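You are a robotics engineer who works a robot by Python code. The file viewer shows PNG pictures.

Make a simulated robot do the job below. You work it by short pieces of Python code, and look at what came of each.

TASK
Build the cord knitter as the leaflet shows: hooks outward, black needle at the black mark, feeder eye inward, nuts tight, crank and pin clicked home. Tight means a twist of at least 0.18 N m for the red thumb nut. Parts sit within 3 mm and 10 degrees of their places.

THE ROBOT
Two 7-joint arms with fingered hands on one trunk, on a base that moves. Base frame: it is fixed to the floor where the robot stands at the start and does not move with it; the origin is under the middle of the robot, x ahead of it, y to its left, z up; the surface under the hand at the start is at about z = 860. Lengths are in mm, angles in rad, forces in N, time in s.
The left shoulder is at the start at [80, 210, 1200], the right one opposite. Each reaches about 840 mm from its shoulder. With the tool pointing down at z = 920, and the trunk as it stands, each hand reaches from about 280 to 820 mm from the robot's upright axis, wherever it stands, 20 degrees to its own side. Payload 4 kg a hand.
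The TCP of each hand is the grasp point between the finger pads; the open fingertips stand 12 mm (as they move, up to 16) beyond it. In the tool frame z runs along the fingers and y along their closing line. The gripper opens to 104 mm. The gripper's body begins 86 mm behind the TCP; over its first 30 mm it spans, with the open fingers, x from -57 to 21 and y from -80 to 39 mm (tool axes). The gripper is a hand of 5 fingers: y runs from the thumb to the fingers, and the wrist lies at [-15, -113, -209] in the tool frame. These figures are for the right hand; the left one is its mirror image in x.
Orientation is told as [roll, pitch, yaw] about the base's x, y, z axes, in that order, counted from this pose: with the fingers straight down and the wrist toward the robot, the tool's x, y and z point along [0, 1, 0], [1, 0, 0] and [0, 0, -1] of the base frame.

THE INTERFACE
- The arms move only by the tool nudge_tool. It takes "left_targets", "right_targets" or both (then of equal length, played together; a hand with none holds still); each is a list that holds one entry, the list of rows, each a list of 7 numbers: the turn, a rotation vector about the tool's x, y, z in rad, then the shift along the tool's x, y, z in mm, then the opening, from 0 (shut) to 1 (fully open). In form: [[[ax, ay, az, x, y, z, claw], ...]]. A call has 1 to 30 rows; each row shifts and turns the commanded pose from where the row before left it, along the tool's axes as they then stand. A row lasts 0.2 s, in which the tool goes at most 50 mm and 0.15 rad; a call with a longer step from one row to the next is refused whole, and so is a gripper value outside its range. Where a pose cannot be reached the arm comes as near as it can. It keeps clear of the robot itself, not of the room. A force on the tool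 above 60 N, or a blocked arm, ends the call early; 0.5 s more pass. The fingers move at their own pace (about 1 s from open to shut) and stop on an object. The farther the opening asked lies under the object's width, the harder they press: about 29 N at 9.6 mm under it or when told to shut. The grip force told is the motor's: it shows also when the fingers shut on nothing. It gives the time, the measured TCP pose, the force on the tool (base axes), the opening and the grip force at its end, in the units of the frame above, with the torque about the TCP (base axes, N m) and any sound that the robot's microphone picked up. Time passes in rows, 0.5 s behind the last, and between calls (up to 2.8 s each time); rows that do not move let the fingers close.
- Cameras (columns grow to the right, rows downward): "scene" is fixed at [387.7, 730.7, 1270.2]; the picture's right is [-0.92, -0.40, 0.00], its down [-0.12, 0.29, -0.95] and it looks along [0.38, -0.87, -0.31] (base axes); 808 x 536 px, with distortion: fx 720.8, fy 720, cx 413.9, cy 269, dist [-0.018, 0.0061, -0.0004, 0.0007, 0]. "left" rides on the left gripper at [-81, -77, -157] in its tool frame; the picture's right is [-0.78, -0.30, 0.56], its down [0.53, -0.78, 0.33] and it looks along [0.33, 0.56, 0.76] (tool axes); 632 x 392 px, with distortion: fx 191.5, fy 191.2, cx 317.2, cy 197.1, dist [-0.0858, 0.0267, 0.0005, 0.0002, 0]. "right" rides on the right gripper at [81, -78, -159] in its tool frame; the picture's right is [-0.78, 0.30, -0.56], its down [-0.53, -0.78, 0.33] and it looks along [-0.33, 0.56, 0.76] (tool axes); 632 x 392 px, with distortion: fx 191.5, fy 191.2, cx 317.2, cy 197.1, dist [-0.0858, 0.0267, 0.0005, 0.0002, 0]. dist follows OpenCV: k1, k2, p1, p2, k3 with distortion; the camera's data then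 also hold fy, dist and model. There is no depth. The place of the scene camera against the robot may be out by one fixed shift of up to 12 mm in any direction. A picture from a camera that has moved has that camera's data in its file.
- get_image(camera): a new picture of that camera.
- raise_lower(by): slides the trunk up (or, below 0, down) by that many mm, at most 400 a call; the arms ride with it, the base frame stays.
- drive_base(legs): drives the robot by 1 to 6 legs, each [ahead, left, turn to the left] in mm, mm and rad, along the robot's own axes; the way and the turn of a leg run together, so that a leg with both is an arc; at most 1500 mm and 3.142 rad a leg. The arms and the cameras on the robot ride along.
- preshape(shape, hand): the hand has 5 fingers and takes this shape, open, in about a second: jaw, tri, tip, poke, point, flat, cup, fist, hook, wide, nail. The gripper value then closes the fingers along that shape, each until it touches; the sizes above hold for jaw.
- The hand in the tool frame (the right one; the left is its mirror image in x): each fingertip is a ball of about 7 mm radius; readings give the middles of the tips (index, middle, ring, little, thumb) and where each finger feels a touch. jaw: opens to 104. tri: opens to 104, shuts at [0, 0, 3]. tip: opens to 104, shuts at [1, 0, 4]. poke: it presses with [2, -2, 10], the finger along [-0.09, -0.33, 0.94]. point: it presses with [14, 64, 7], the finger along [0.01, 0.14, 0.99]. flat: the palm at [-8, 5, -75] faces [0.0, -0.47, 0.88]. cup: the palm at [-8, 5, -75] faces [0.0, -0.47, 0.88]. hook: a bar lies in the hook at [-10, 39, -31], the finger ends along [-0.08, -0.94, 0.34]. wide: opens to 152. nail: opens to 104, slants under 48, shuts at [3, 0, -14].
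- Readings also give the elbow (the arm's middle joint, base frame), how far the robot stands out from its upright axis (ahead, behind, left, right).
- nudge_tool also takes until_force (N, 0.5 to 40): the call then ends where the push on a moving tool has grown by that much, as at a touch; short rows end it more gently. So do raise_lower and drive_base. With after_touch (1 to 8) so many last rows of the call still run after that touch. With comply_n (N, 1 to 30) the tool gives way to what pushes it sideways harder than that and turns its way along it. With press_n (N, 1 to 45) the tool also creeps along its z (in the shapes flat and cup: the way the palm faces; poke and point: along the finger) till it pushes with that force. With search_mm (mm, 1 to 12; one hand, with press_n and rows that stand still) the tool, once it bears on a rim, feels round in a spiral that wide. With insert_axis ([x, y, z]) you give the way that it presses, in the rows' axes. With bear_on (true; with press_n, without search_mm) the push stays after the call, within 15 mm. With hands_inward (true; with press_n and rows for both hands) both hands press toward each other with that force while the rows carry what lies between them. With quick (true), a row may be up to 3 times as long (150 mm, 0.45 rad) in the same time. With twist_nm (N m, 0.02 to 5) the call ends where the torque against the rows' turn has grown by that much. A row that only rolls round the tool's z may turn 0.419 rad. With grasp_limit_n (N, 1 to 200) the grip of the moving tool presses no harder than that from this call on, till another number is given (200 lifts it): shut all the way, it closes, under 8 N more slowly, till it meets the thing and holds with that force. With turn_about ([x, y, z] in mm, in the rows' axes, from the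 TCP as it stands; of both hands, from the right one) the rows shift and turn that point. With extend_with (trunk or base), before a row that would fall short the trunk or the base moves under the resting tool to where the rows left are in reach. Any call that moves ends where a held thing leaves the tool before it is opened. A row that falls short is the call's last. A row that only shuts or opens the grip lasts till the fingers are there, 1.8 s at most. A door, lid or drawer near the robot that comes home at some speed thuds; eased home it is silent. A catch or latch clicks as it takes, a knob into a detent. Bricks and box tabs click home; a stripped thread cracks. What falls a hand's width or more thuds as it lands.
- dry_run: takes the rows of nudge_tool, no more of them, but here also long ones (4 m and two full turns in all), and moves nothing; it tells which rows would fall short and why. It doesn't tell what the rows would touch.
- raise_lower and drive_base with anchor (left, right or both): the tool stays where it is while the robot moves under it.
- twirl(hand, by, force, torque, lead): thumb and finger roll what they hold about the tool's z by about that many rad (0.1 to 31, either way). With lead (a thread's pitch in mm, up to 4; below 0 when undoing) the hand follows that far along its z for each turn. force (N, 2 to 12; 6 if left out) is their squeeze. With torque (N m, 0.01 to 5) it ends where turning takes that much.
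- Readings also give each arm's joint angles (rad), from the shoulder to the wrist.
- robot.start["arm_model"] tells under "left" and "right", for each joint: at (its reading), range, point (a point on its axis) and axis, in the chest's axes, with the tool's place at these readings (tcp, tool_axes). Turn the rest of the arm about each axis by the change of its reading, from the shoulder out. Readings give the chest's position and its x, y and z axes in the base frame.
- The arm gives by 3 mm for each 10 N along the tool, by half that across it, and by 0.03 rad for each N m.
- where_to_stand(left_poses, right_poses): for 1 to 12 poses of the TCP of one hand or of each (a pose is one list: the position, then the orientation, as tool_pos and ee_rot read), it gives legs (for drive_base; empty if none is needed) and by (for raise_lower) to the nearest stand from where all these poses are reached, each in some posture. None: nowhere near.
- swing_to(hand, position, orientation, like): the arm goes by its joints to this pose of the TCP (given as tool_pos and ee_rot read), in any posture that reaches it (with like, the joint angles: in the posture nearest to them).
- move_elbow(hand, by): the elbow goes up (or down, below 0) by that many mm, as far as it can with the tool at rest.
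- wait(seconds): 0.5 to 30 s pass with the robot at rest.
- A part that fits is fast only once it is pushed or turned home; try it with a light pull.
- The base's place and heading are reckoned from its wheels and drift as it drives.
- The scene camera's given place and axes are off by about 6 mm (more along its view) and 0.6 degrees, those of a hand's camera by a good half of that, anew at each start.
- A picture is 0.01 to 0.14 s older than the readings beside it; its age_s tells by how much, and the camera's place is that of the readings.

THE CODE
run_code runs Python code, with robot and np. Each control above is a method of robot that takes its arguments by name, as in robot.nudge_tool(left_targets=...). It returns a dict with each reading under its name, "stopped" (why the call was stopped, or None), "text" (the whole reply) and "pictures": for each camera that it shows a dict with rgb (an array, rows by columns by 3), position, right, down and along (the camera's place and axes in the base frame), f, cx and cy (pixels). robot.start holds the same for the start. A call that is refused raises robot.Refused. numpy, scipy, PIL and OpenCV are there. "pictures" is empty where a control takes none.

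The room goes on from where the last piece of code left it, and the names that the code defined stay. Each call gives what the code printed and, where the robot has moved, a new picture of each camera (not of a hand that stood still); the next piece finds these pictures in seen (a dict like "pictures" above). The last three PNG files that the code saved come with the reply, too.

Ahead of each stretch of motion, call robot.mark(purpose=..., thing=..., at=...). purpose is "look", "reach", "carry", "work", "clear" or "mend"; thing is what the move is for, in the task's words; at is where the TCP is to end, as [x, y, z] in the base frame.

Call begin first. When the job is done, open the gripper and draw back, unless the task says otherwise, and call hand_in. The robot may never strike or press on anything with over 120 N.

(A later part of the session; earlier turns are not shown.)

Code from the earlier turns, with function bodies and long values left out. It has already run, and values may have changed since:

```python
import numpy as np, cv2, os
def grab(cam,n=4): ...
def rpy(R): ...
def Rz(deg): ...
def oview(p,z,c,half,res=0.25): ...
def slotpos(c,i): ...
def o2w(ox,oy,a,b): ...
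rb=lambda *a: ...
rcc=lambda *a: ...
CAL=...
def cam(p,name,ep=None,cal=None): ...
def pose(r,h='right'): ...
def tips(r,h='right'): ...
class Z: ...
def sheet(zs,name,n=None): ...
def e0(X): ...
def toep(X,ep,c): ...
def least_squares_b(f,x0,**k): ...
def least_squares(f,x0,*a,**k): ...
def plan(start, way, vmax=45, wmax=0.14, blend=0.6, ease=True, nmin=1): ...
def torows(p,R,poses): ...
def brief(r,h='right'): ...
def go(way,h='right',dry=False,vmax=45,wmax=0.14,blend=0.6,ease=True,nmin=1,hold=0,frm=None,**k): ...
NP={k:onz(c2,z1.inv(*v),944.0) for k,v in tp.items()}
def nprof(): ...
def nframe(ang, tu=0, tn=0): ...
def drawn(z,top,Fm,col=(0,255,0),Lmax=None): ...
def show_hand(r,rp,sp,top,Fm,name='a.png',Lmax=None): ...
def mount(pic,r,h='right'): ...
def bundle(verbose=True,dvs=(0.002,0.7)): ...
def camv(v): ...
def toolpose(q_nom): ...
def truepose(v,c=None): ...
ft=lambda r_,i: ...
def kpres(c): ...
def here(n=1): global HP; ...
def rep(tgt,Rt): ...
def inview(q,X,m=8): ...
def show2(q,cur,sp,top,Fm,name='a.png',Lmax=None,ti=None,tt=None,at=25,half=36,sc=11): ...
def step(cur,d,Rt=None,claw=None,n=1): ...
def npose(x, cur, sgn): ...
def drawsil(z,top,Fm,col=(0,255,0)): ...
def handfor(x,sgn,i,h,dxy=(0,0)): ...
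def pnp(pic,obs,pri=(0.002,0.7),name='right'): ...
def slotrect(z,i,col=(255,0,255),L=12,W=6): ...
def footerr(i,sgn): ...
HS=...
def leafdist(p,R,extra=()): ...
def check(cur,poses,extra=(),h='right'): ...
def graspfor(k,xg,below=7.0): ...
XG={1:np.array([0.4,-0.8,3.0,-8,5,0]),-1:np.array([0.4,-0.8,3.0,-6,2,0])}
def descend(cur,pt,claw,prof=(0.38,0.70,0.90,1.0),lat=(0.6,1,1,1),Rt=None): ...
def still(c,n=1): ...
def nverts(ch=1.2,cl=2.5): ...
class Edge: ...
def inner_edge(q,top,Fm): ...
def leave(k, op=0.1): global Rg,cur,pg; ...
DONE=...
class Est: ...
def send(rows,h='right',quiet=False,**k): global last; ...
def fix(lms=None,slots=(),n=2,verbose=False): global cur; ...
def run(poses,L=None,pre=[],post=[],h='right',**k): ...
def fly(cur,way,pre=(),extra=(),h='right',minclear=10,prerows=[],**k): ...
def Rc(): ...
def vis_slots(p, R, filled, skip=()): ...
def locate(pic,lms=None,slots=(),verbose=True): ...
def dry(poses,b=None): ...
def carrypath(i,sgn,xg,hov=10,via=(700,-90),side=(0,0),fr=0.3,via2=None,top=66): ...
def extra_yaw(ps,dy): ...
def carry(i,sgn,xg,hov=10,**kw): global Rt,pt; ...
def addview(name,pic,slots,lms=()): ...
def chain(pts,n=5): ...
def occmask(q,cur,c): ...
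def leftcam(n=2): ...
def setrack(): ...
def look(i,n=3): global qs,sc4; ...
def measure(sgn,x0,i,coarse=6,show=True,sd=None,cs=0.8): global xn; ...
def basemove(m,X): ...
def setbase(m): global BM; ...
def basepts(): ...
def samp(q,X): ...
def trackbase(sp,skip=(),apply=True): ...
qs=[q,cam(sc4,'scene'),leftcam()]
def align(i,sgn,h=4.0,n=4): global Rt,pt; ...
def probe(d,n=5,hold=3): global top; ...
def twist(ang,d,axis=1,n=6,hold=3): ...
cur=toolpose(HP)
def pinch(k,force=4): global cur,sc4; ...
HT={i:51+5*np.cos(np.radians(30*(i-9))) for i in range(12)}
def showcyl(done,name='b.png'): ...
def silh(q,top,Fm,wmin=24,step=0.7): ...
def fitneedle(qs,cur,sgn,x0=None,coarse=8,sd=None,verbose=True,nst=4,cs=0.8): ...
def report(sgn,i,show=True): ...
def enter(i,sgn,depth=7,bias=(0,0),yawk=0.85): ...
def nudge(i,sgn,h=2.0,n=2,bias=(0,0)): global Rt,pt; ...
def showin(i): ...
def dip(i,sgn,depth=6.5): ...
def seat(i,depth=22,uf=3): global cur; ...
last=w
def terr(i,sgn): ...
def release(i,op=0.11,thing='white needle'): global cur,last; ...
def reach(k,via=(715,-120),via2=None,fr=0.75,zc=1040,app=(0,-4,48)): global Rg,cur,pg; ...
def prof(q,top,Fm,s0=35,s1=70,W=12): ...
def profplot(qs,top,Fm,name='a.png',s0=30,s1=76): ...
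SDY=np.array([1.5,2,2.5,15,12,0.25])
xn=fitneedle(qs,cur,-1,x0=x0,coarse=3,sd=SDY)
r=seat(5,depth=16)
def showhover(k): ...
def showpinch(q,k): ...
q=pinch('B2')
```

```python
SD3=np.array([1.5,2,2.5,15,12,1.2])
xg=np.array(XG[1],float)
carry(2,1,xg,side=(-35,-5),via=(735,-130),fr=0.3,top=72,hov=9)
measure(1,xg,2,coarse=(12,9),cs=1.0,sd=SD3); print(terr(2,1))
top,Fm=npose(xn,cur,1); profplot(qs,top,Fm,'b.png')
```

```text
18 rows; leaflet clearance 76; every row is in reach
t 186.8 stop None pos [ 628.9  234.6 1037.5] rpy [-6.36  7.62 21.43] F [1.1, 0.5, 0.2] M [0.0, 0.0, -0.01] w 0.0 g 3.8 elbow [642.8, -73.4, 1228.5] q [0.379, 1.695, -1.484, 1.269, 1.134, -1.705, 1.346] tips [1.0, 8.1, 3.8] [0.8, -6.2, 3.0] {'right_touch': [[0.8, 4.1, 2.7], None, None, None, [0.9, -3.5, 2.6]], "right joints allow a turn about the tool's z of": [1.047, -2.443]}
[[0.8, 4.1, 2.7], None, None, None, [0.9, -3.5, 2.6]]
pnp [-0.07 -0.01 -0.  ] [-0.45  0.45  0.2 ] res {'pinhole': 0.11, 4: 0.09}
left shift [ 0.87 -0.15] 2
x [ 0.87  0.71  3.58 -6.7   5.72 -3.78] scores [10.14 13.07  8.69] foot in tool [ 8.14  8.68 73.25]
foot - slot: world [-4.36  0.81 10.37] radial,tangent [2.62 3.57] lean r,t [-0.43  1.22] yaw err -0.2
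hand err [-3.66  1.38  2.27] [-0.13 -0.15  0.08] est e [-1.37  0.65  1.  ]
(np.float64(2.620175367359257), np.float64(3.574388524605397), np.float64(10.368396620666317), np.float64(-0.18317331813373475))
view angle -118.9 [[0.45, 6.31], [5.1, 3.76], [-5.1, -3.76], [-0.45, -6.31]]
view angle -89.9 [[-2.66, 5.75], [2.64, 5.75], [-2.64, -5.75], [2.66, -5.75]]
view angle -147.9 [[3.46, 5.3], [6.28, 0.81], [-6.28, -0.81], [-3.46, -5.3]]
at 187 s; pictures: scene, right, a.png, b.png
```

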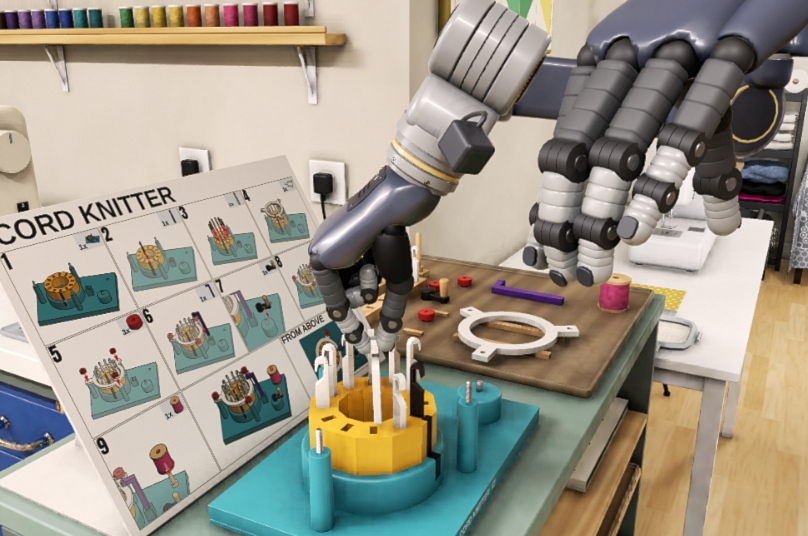

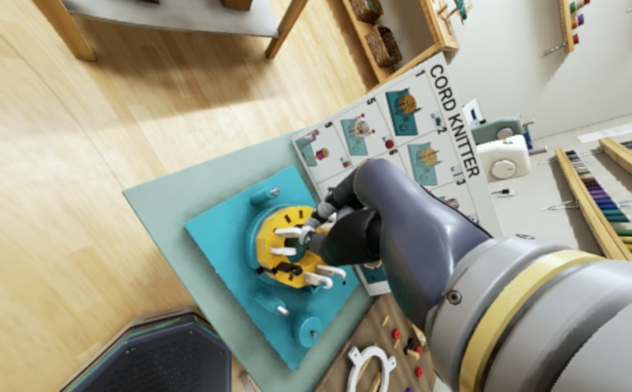

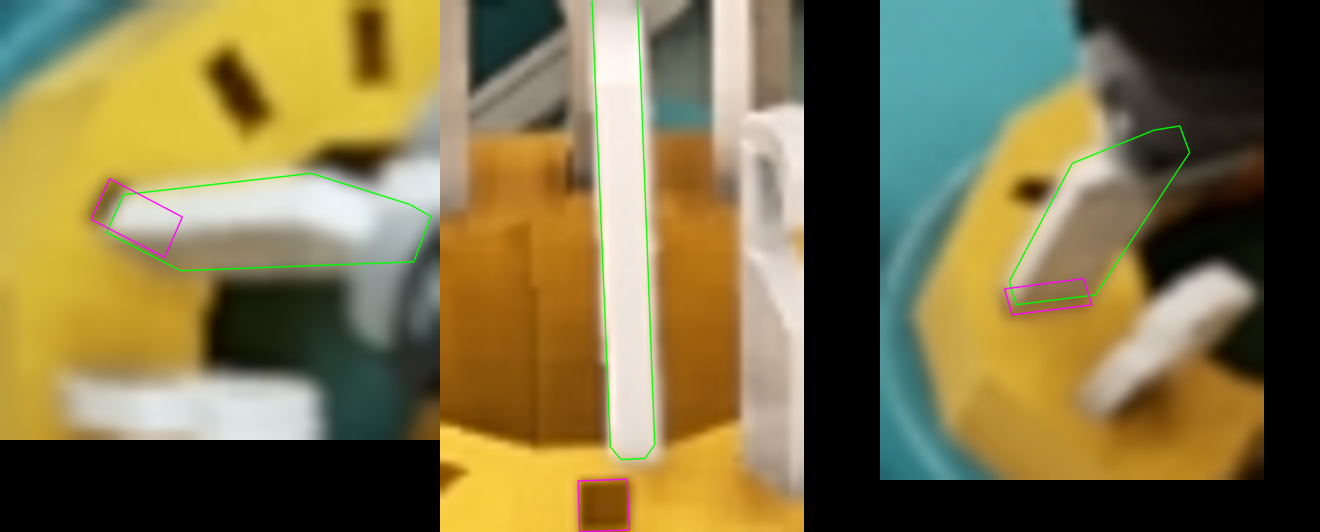

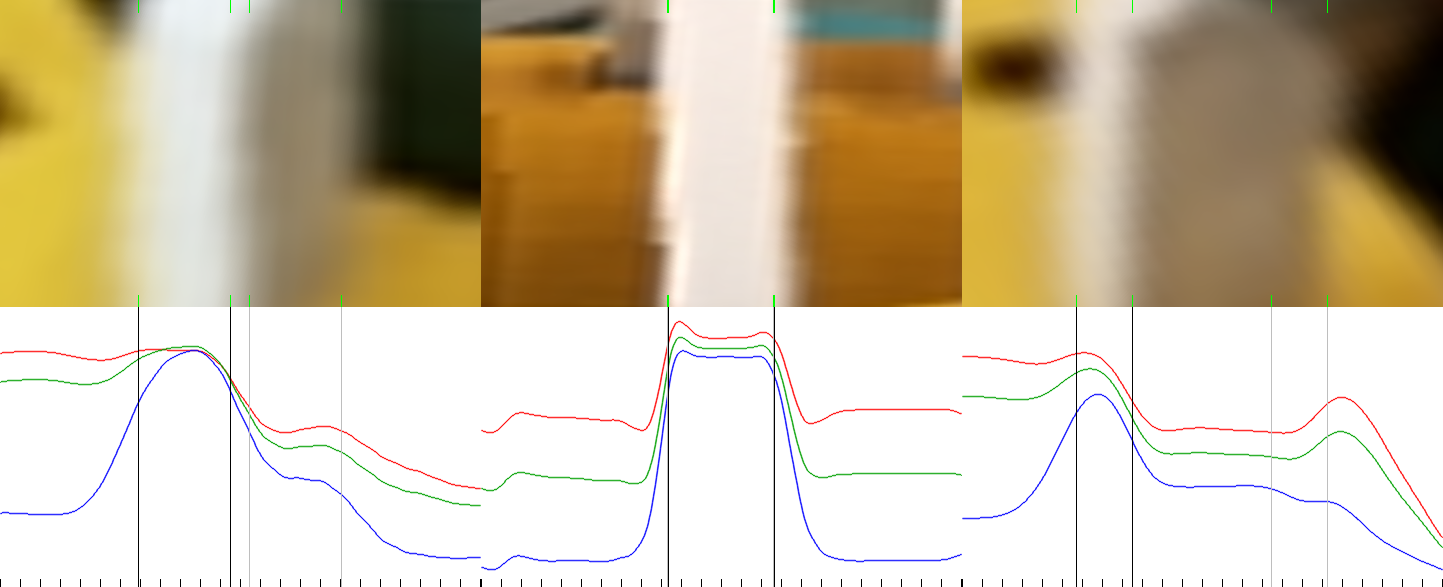

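```python
def leftcam(n=2):
    lq=grab('left',n); q=dict(camv('l1')); q['rgb']=lq['rgb']; q['cx']+=0.13; q['cy']-=0.07; return q
qs[2]=leftcam()
res={}
for y0 in (-10,-7,-1,2):
    x0=xn.copy(); x0[5]=y0; res[y0]=fitneedle(qs,cur,1,x0=x0,coarse=1,sd=SDY,nst=2)
    top,Fm=npose(res[y0],cur,1); print([round(prof(k,top,Fm,30,76)[3],1) for k in qs])
top,Fm=npose(res[2],cur,1); profplot(qs,top,Fm,'a.png')
top,Fm=npose(res[-10],cur,1); profplot(qs,top,Fm,'b.png')
```

```text
x [ 0.71  0.6   3.71 -7.37  5.22 -9.62] scores [ 9.64 11.68  8.43] foot in tool [ 7.83  9.05 73.34]
[np.float64(-112.5), np.float64(-83.9), np.float64(-141.9)]
x [ 0.56  0.8   3.83 -6.89  5.37 -6.8 ] scores [ 9.95 12.74  8.5 ] foot in tool [ 7.63  8.84 73.51]
[np.float64(-115.8), np.float64(-86.9), np.float64(-145.0)]
x [ 0.21  0.96  4.16 -5.92  6.12 -1.01] scores [10.23 12.78  8.57] foot in tool [ 7.78  8.15 73.88]
[np.float64(-122.2), np.float64(-93.0), np.float64(-150.7)]
x [ 0.46  0.81  4.21 -5.84  5.93  1.79] scores [10.2  12.32  8.51] foot in tool [ 7.62  8.09 73.97]
[np.float64(-125.1), np.float64(-95.8), np.float64(-154.0)]
view angle -125.1 [[1.14, 6.23], [5.48, 3.18], [-5.48, -3.18], [-1.14, -6.23]]
view angle -95.8 [[-2.06, 5.99], [3.22, 5.45], [-3.22, -5.45], [2.06, -5.99]]
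view angle -154.0 [[4.0, 4.91], [6.33, 0.14], [-6.33, -0.14], [-4.0, -4.91]]
view angle -112.5 [[-0.25, 6.33], [4.65, 4.3], [-4.65, -4.3], [0.25, -6.33]]
view angle -83.9 [[-3.25, 5.43], [2.02, 6.0], [-2.02, -6.0], [3.25, -5.43]]
view angle -141.9 [[2.89, 5.64], [6.16, 1.47], [-6.16, -1.47], [-2.89, -5.64]]
at 187 s; pictures: a.png, b.png
```

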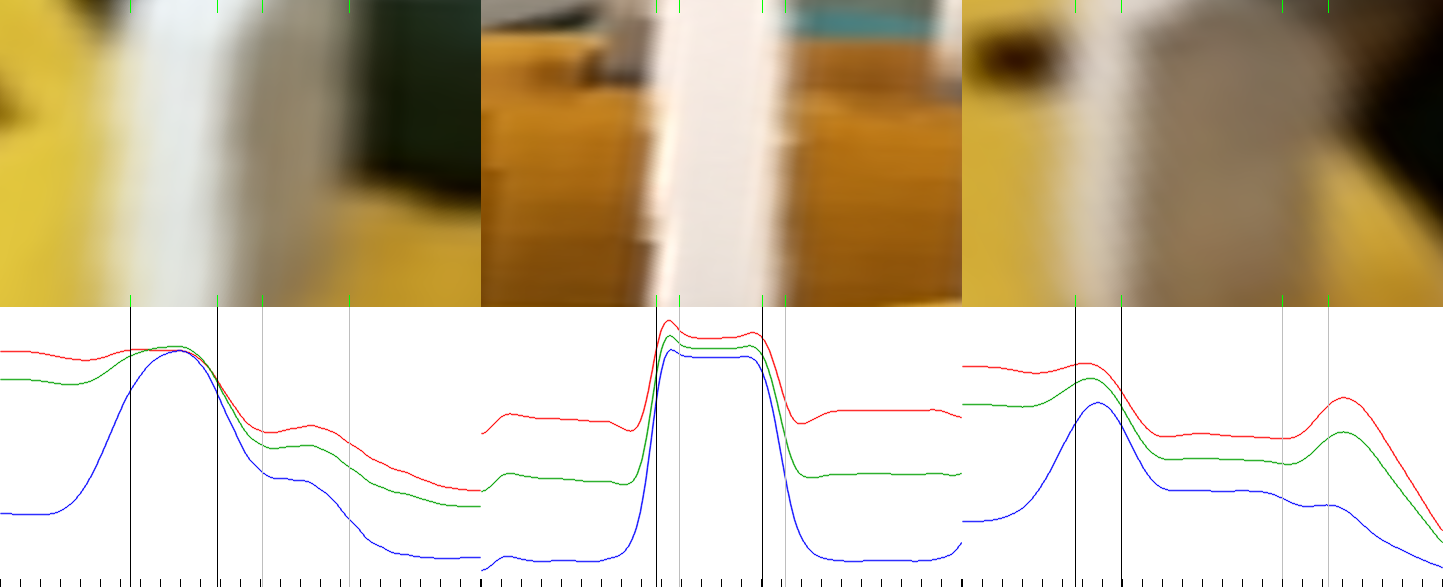

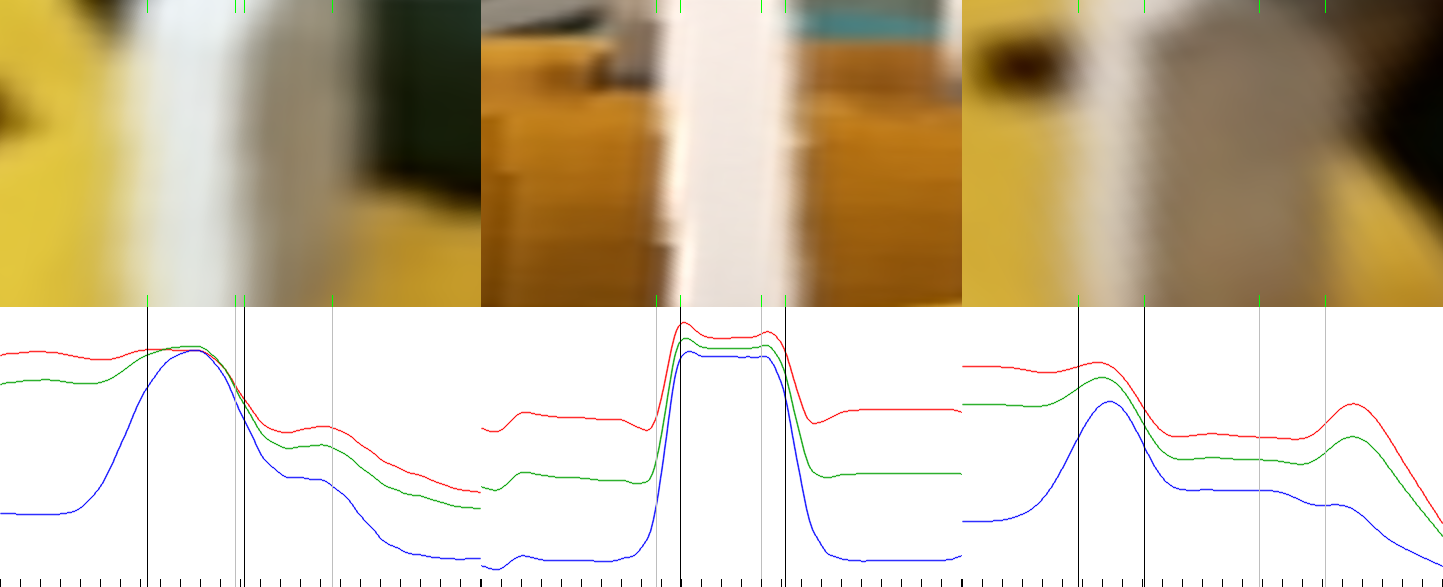

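```python
xn=(res[2]+res[-1])/2; xn[5]=0.0
align(2,1,3.5,3); measure(1,xn,2,coarse=3,sd=SDY); print(terr(2,1))
top,Fm=npose(xn,cur,1); profplot(qs,top,Fm,'b.png')
```

```text
t 187.9 stop None pos [ 631.3  231.  1030.4] rpy [-6.19  5.9  25.67] F [0.2, -0.5, -0.9] M [0.01, -0.02, 0.0] w 0.0 g 3.6 elbow [646.9, -84.7, 1221.7] q [0.419, 1.677, -1.491, 1.335, 1.101, -1.658, 1.316] tips [1.0, 8.1, 3.8] [0.8, -6.2, 3.0] {'right_touch': [[1.0, 3.5, 2.6], None, None, None, [1.0, -2.9, 2.7]], "right joints allow a turn about the tool's z of": [1.222, -2.443]}
[[1.0, 3.5, 2.6], None, None, None, [1.0, -2.9, 2.7]]
pnp [-0.05  0.01 -0.  ] [-0.12 -0.18  0.08] res {'pinhole': 0.02}
x [ 0.3   0.64  5.34 -6.7   5.7  -0.02] scores [ 9.77 13.71  8.68] foot in tool [ 7.29  8.85 75.01]
foot - slot: world [-0.34 -1.26  2.15] radial,tangent [-0.99  0.86] lean r,t [-0.47 -0.61] yaw err 0.2
hand err [-1.   -0.75 -0.25] [-0.22  0.12  0.1 ] est e [-0.28 -0.57 -0.14]
(np.float64(-0.9883841673764096), np.float64(0.8590232817932945), np.float64(2.149709930323297), np.float64(0.18138230429956048))
view angle -122.2 [[0.82, 6.28], [5.31, 3.45], [-5.31, -3.45], [-0.82, -6.28]]
view angle -88.8 [[-2.77, 5.69], [2.53, 5.8], [-2.53, -5.8], [2.77, -5.69]]
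view angle -145.2 [[3.21, 5.46], [6.23, 1.11], [-6.23, -1.11], [-3.21, -5.46]]
at 188 s; pictures: scene, right, a.png, b.png
```

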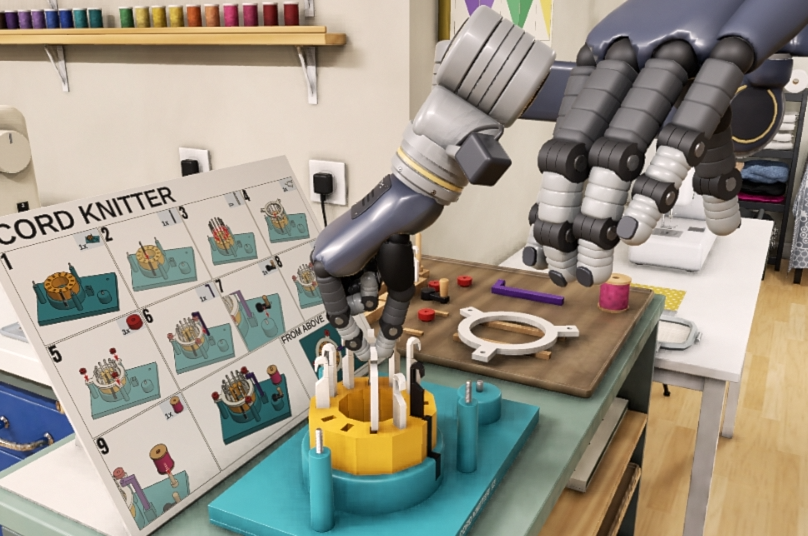

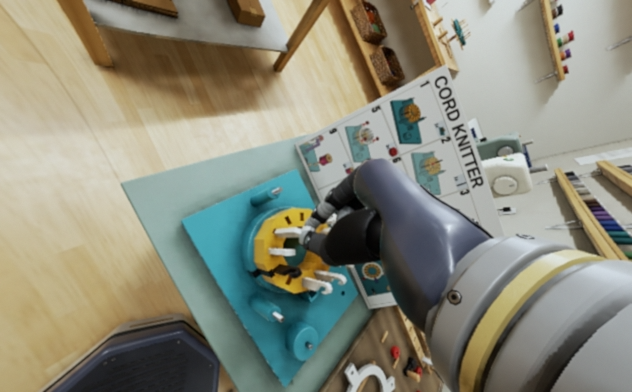

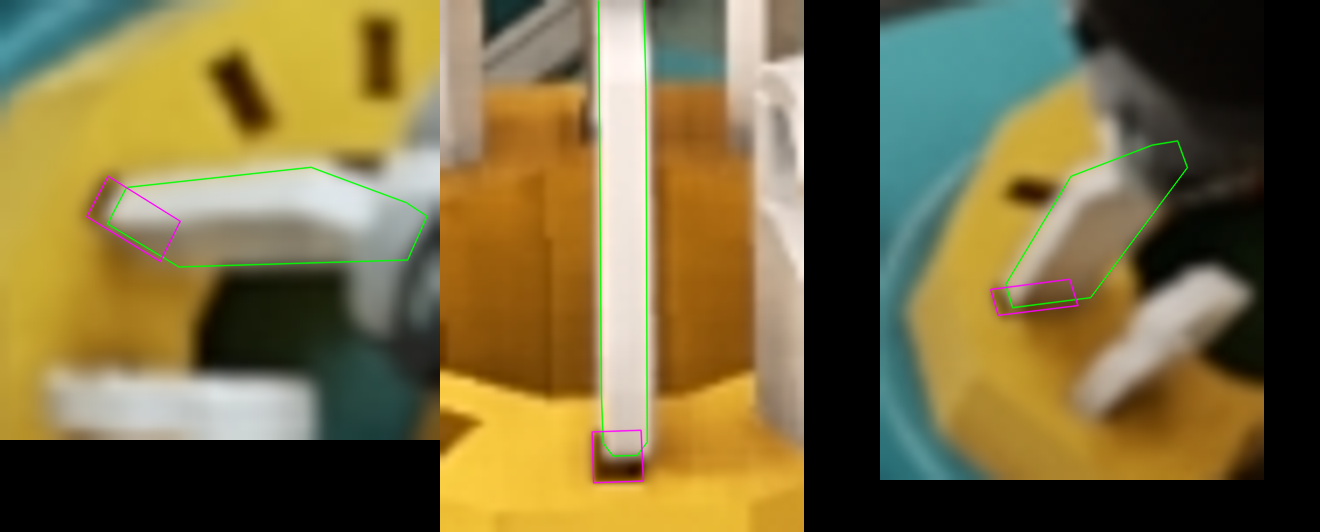

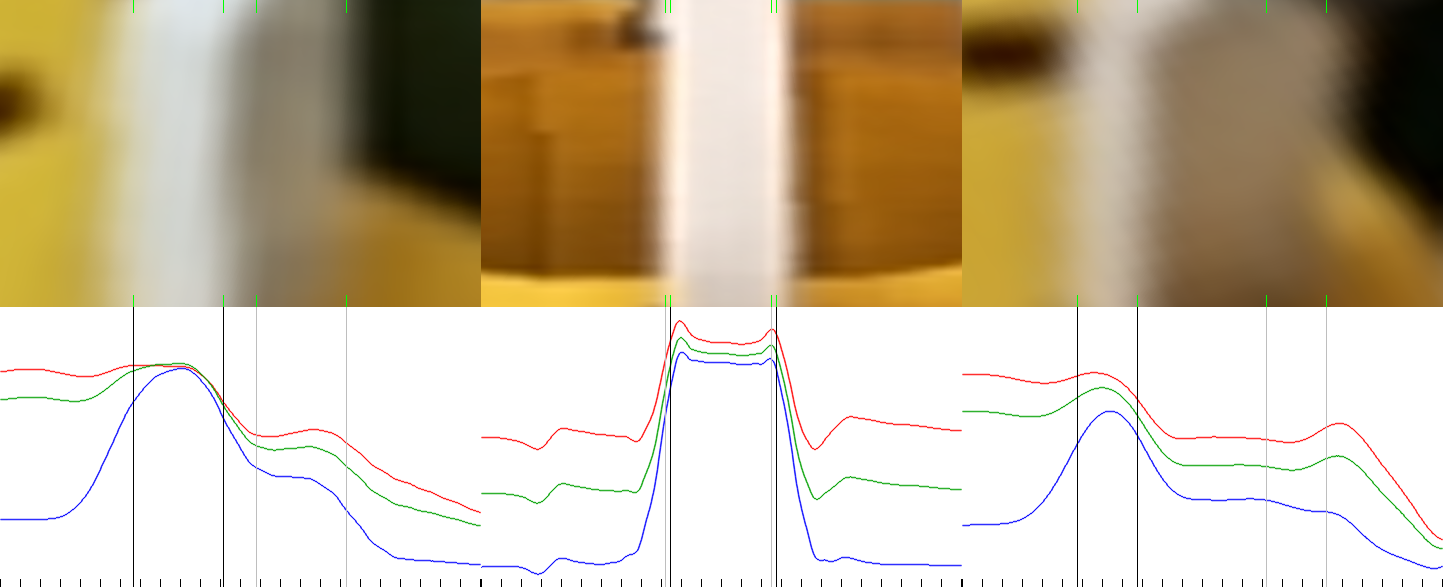

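```python
q=fix(lms=['pinhole'],slots=[3,4],n=3,verbose=True); qs[0]=q
xn=fitneedle(qs,cur,1,x0=xn,coarse=1,sd=SDY,nst=2); e=terr(2,1); print(e)
if abs(e[0])<2 and abs(e[1])<1.5: r=dip(2,1)
```

```text
pnp [-0.04  0.01 -0.01] [-0.07 -0.4  -0.01] res {'pinhole': 0.01, 3: 0.14, 4: 0.11}
x [ 0.42  0.65  5.27 -6.72  5.65 -0.14] scores [ 9.95 13.72  8.71] foot in tool [ 7.35  8.88 74.94]
(np.float64(-1.108772669204498), np.float64(0.8533184054434964), np.float64(2.108657481191358), np.float64(0.3136394143720479))
t 189.2 stop None pos [ 631.6  232.5 1021. ] rpy [-6.07  5.96 25.5 ] F [0.3, 0.0, -0.2] M [0.01, -0.01, -0.01] w 0.0 g 4.0 elbow [645.7, -84.7, 1218.1] q [0.419, 1.66, -1.501, 1.335, 1.087, -1.644, 1.321] tips [1.0, 8.1, 3.8] [0.8, -6.2, 3.0] {'right_touch': [[0.9, 4.3, 3.2], None, None, None, [1.3, -3.2, 2.7]], "right joints allow a turn about the tool's z of": [1.222, -2.443]}
[[0.9, 4.3, 3.2], None, None, None, [1.3, -3.2, 2.7]]
pnp [-0.05 -0.07  0.04] [-0.38  0.01 -0.23] res {'pinhole': 0.04}
moved [ 1.14  0.47 -8.47] foot if rigid [ 0.78 -0.84 -6.36]
at 189 s; pictures: scene, right, a.png
```

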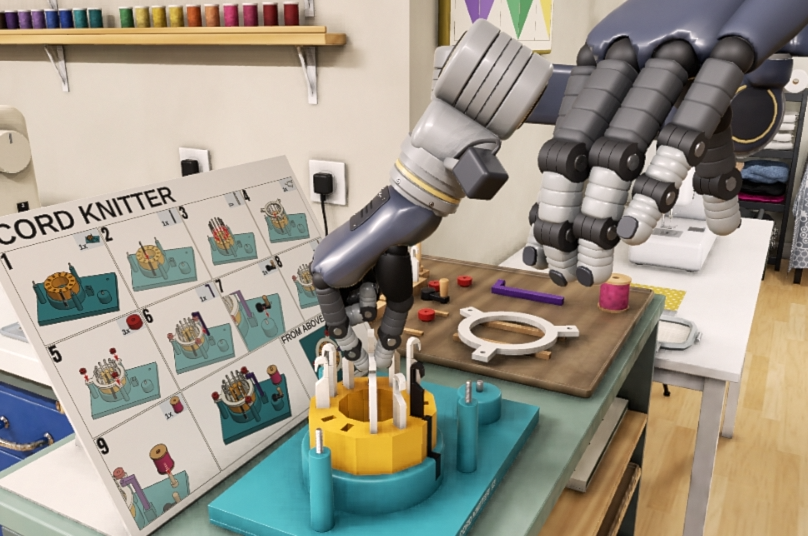

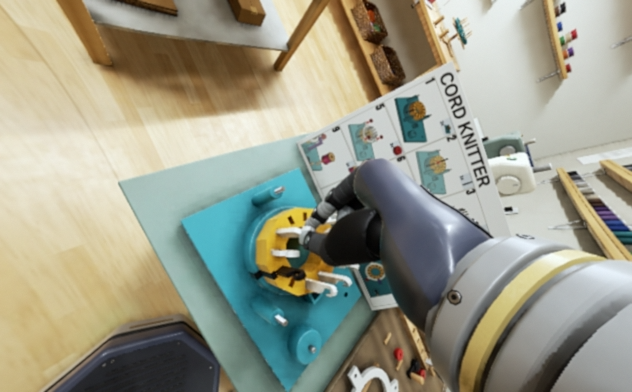

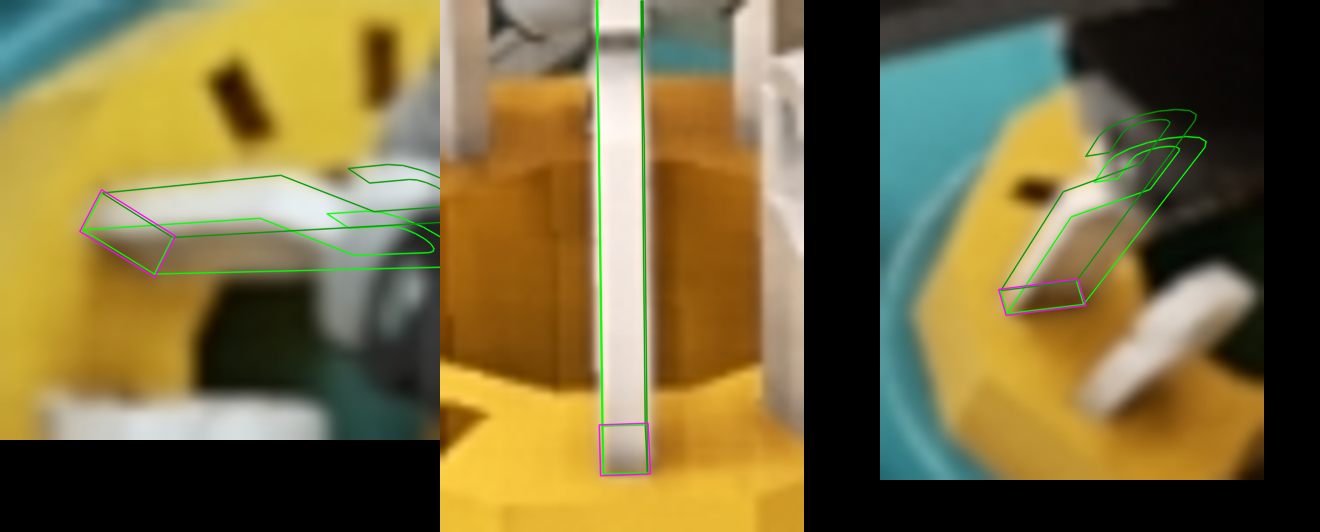

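```python
print(np.array(last['right_fingertips'])); print(np.round(HS,0).tolist())
def needleclear(p,R,skip=()):
    out=[]
    for j in DONE:
        if j in skip: continue
        X=slotpos(CAL['cyl'],j)+[0,0,HT[j]-5]; S_=np.vstack([HS,np.c_[np.array(last['right_fingertips']),np.full(5,8.)]]); W=p+S_[:,:3]@R.T; d=np.linalg.norm(W-X,axis=1)-S_[:,3]-5
        out.append((j,round(d.min(),1),int(d.argmin())))
    return out
print(needleclear(cur[0]-[0,0,10],cur[1]))
```

```text
[[  1.    8.1   3.8]
 [ -8.8  -3.1 -55.1]
 [-24.9  -5.1 -62.6]
 [-36.4  -7.1 -66.6]
 [  0.8  -6.2   3. ]]
[[0.0, 12.0, 3.0, 8.0], [0.0, -12.0, 3.0, 8.0], [0.0, 22.0, -15.0, 10.0], [0.0, 38.0, -35.0, 12.0], [12.0, 38.0, -75.0, 13.0], [-10.0, 38.0, -78.0, 13.0], [-30.0, 35.0, -82.0, 13.0], [-48.0, 30.0, -88.0, 13.0], [-10.0, 38.0, -35.0, 11.0], [-27.0, 35.0, -42.0, 11.0], [-42.0, 30.0, -52.0, 11.0], [-15.0, -10.0, -110.0, 45.0], [-15.0, -60.0, -160.0, 45.0], [-15.0, -113.0, -209.0, 52.0], [81.0, -78.0, -159.0, 28.0], [0.0, -25.0, -40.0, 14.0]]
[(0, np.float64(23.1), 1), (1, np.float64(5.1), 1), (10, np.float64(59.2), 1), (9, np.float64(71.2), 1), (8, np.float64(72.9), 10), (7, np.float64(64.3), 10), (6, np.float64(54.2), 9), (5, np.float64(43.5), 2)]
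at 189 s; pictures: none, as the robot has not moved
```

```python
r=seat(2,depth=17); 
if r['stopped'] is None: release(2)
showcyl(DONE)
```

```text
t 190.3 stop None pos [ 630.3  233.2 1010.3] rpy [-6.13  5.84 25.55] F [-0.7, 0.2, -0.2] M [0.01, 0.01, -0.02] w 0.0 g 4.5 elbow [647.7, -85.6, 1208.2] q [0.421, 1.637, -1.511, 1.34, 1.068, -1.632, 1.332] tips [1.0, 8.1, 3.8] [0.8, -6.2, 3.0] {'right_touch': [[0.9, 4.0, 2.7], None, None, None, [1.2, -3.3, 3.0]], "right joints allow a turn about the tool's z of": [1.222, -2.443]}
[[0.9, 4.0, 2.7], None, None, None, [1.2, -3.3, 3.0]]
eye over slot [-0.89 -1.43 52.05]
shift [1.95 0.94 0.  ]
None
base [-0.04 -2.62  0.58] change [ 0.06 -0.04  0.09] {'front': 0.3, 'left': 0.19, 'rightedge': 0.16, 's3': 0.11, 's4': 0.12, 'stud1': 0.09}
at 191 s; pictures: scene, right, b.png
```

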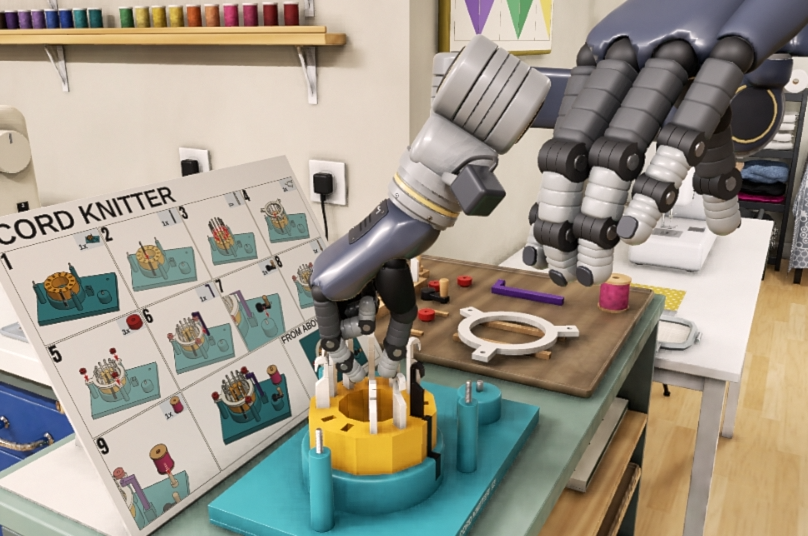

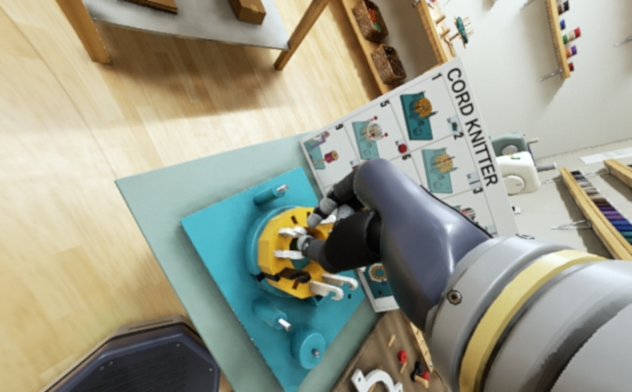

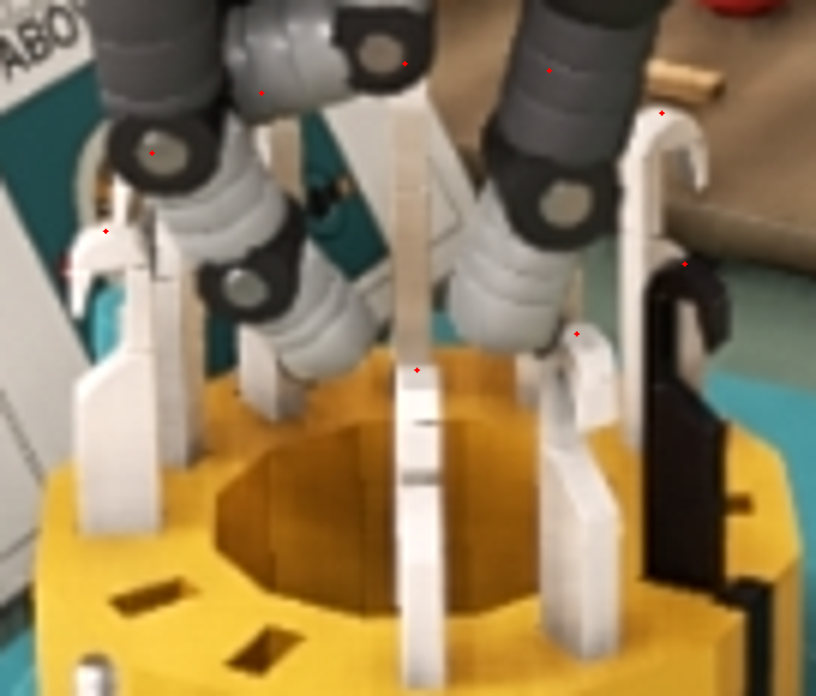

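```python
reach('B3',via=(745,-215),app=(-8,-2,46),fr=0.85); showhover('B3')
```

```text
17 rows; leaflet clearance 82; every row is in reach
hover err [ 1.51  1.62 21.47] [ 0.    0.02 -0.02] est e [ 0.7   0.66 -0.17]
at 196 s; pictures: scene, right, a.png
```

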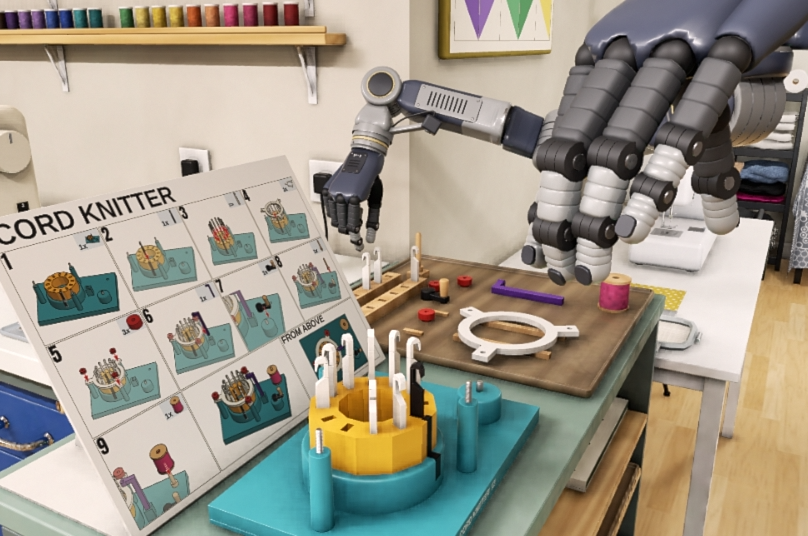

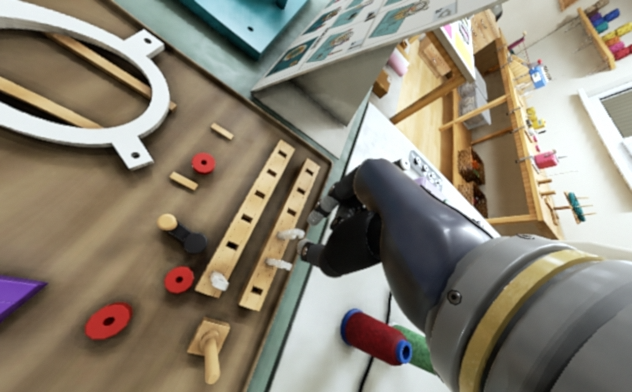

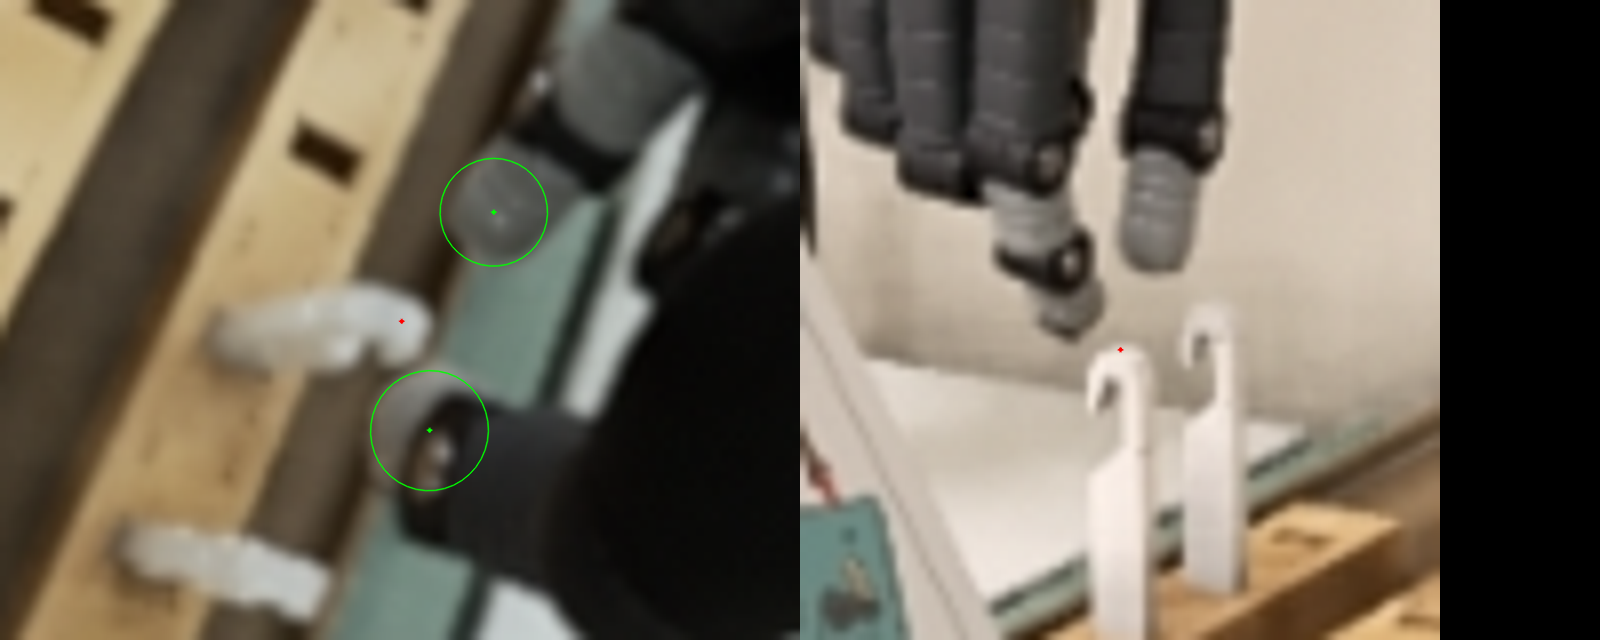

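```python
q=pinch('B3'); showpinch(q,'B3')
for i in (4,3):
    pre,way,ps=carrypath(i,-1,XG[-1],9,side=(-35,0),via=(735,-140),fr=0.3,top=72); print(i,len(ps),dry(ps),np.degrees(rpy(way[-1][1])))
```

```text
err [-0.69 -1.42 -1.02]
t 198.4 stop None pos [ 875.8 -273.4  943.6] rpy [-0.23  7.96 80.67] F [1.1, 0.0, 0.2] M [0.03, 0.02, -0.02] w 0.0 g 3.8 elbow [586.4, -406.5, 1105.2] q [1.614, 1.267, -1.066, 0.92, 1.503, -1.602, -1.251] tips [0.2, 8.0, 5.0] [-0.5, -9.3, 3.3] {'right_touch': [[0.7, 2.8, 4.7], None, None, None, [0.6, -2.8, 1.9]], "right joints allow a turn about the tool's z of": [2.618, -0.873]}
[[0.7, 2.8, 4.7], None, None, None, [0.6, -2.8, 1.9]]
err [-0.46 -0.42  0.18]
4 19 every row is in reach [ -0.21   8.   142.83]
3 19 every row is in reach [ -0.21   8.   172.83]
at 198 s; pictures: scene, right, a.png
```

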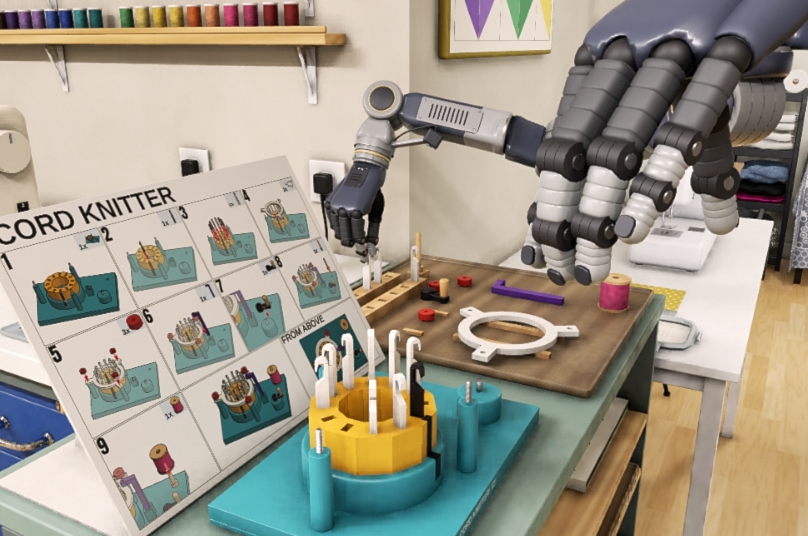

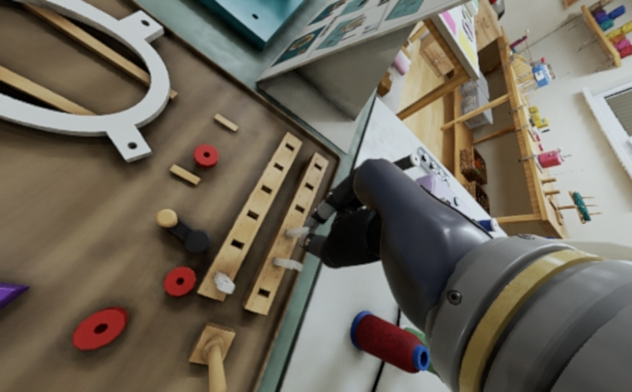

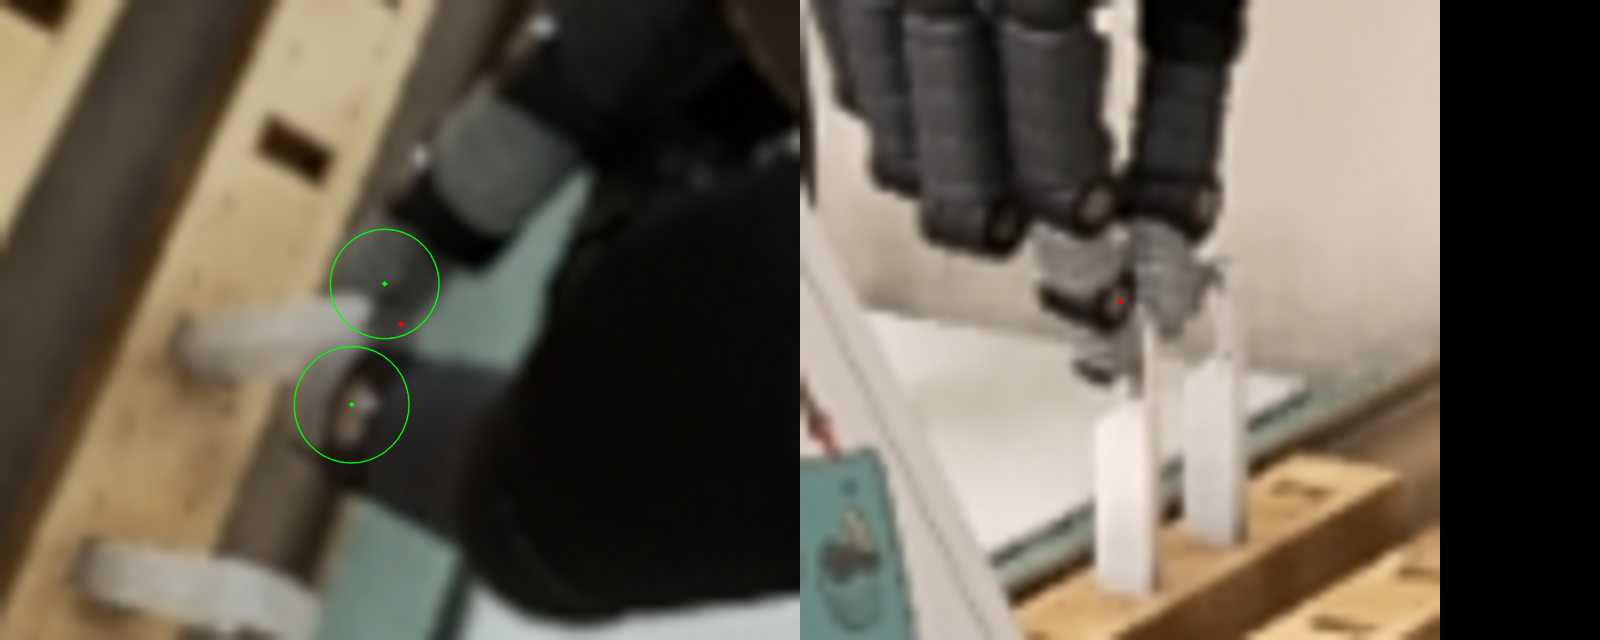

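```python
xg=np.array([0.0,0.0,4,-7,0,-3.5])
carry(4,-1,xg,side=(-35,0),via=(735,-140),fr=0.3,top=72,hov=9)
measure(-1,xg,4,coarse=(12,9),cs=1.0,sd=SD3); print(terr(4,-1))
top,Fm=npose(xn,cur,-1); profplot(qs,top,Fm,'b.png')
```

```text
19 rows; leaflet clearance 85; every row is in reach
t 202.7 stop None pos [ 675.   230.6 1034. ] rpy [ -0.11   6.99 142.15] F [-0.4, -0.2, 0.0] M [-0.02, -0.01, 0.03] w 0.8 g 4.2 elbow [645.9, -84.8, 1180.2] q [0.429, 1.529, -1.14, 0.693, 1.714, -1.658, -1.257] tips [0.5, 7.9, 3.7] [-0.5, -9.3, 3.3] {'right_touch': [[1.4, 3.2, 4.4], None, None, None, [1.0, -2.8, 2.4]], "right joints allow a turn about the tool's z of": [3.491, -0.349]}
[[1.4, 3.2, 4.4], None, None, None, [1.0, -2.8, 2.4]]
pnp [ 0.03 -0.05  0.08] [-0.59 -0.33  0.06] res {'pinhole': 0.03}
x [-0.38 -0.86  5.52 -5.8  -0.47 -5.35] scores [5.9  9.99 7.89] foot in tool [-0.62  6.28 75.66]
foot - slot: world [ 2.02 -0.9   5.44] radial,tangent [ 0.39 -2.18] lean r,t [ 0.3  -1.24] yaw err 1.6
hand err [-0.51 -0.01 -2.17] [-0.05 -0.01 -0.27] est e [-0.23  0.14 -0.86]
(np.float64(0.3885108920885977), np.float64(-2.1792525951159907), np.float64(5.441740927153546), np.float64(1.6098526436595044))
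view angle 57.7 [[-0.84, -6.28], [-5.31, -3.44], [5.31, 3.44], [0.84, 6.28]]
view angle -151.4 [[3.78, 5.08], [6.32, 0.43], [-6.32, -0.43], [-3.78, -5.08]]
view angle 154.9 [[6.33, -0.04], [4.08, -4.84], [-4.08, 4.84], [-6.33, 0.04]]
at 203 s; pictures: scene, right, a.png, b.png
```

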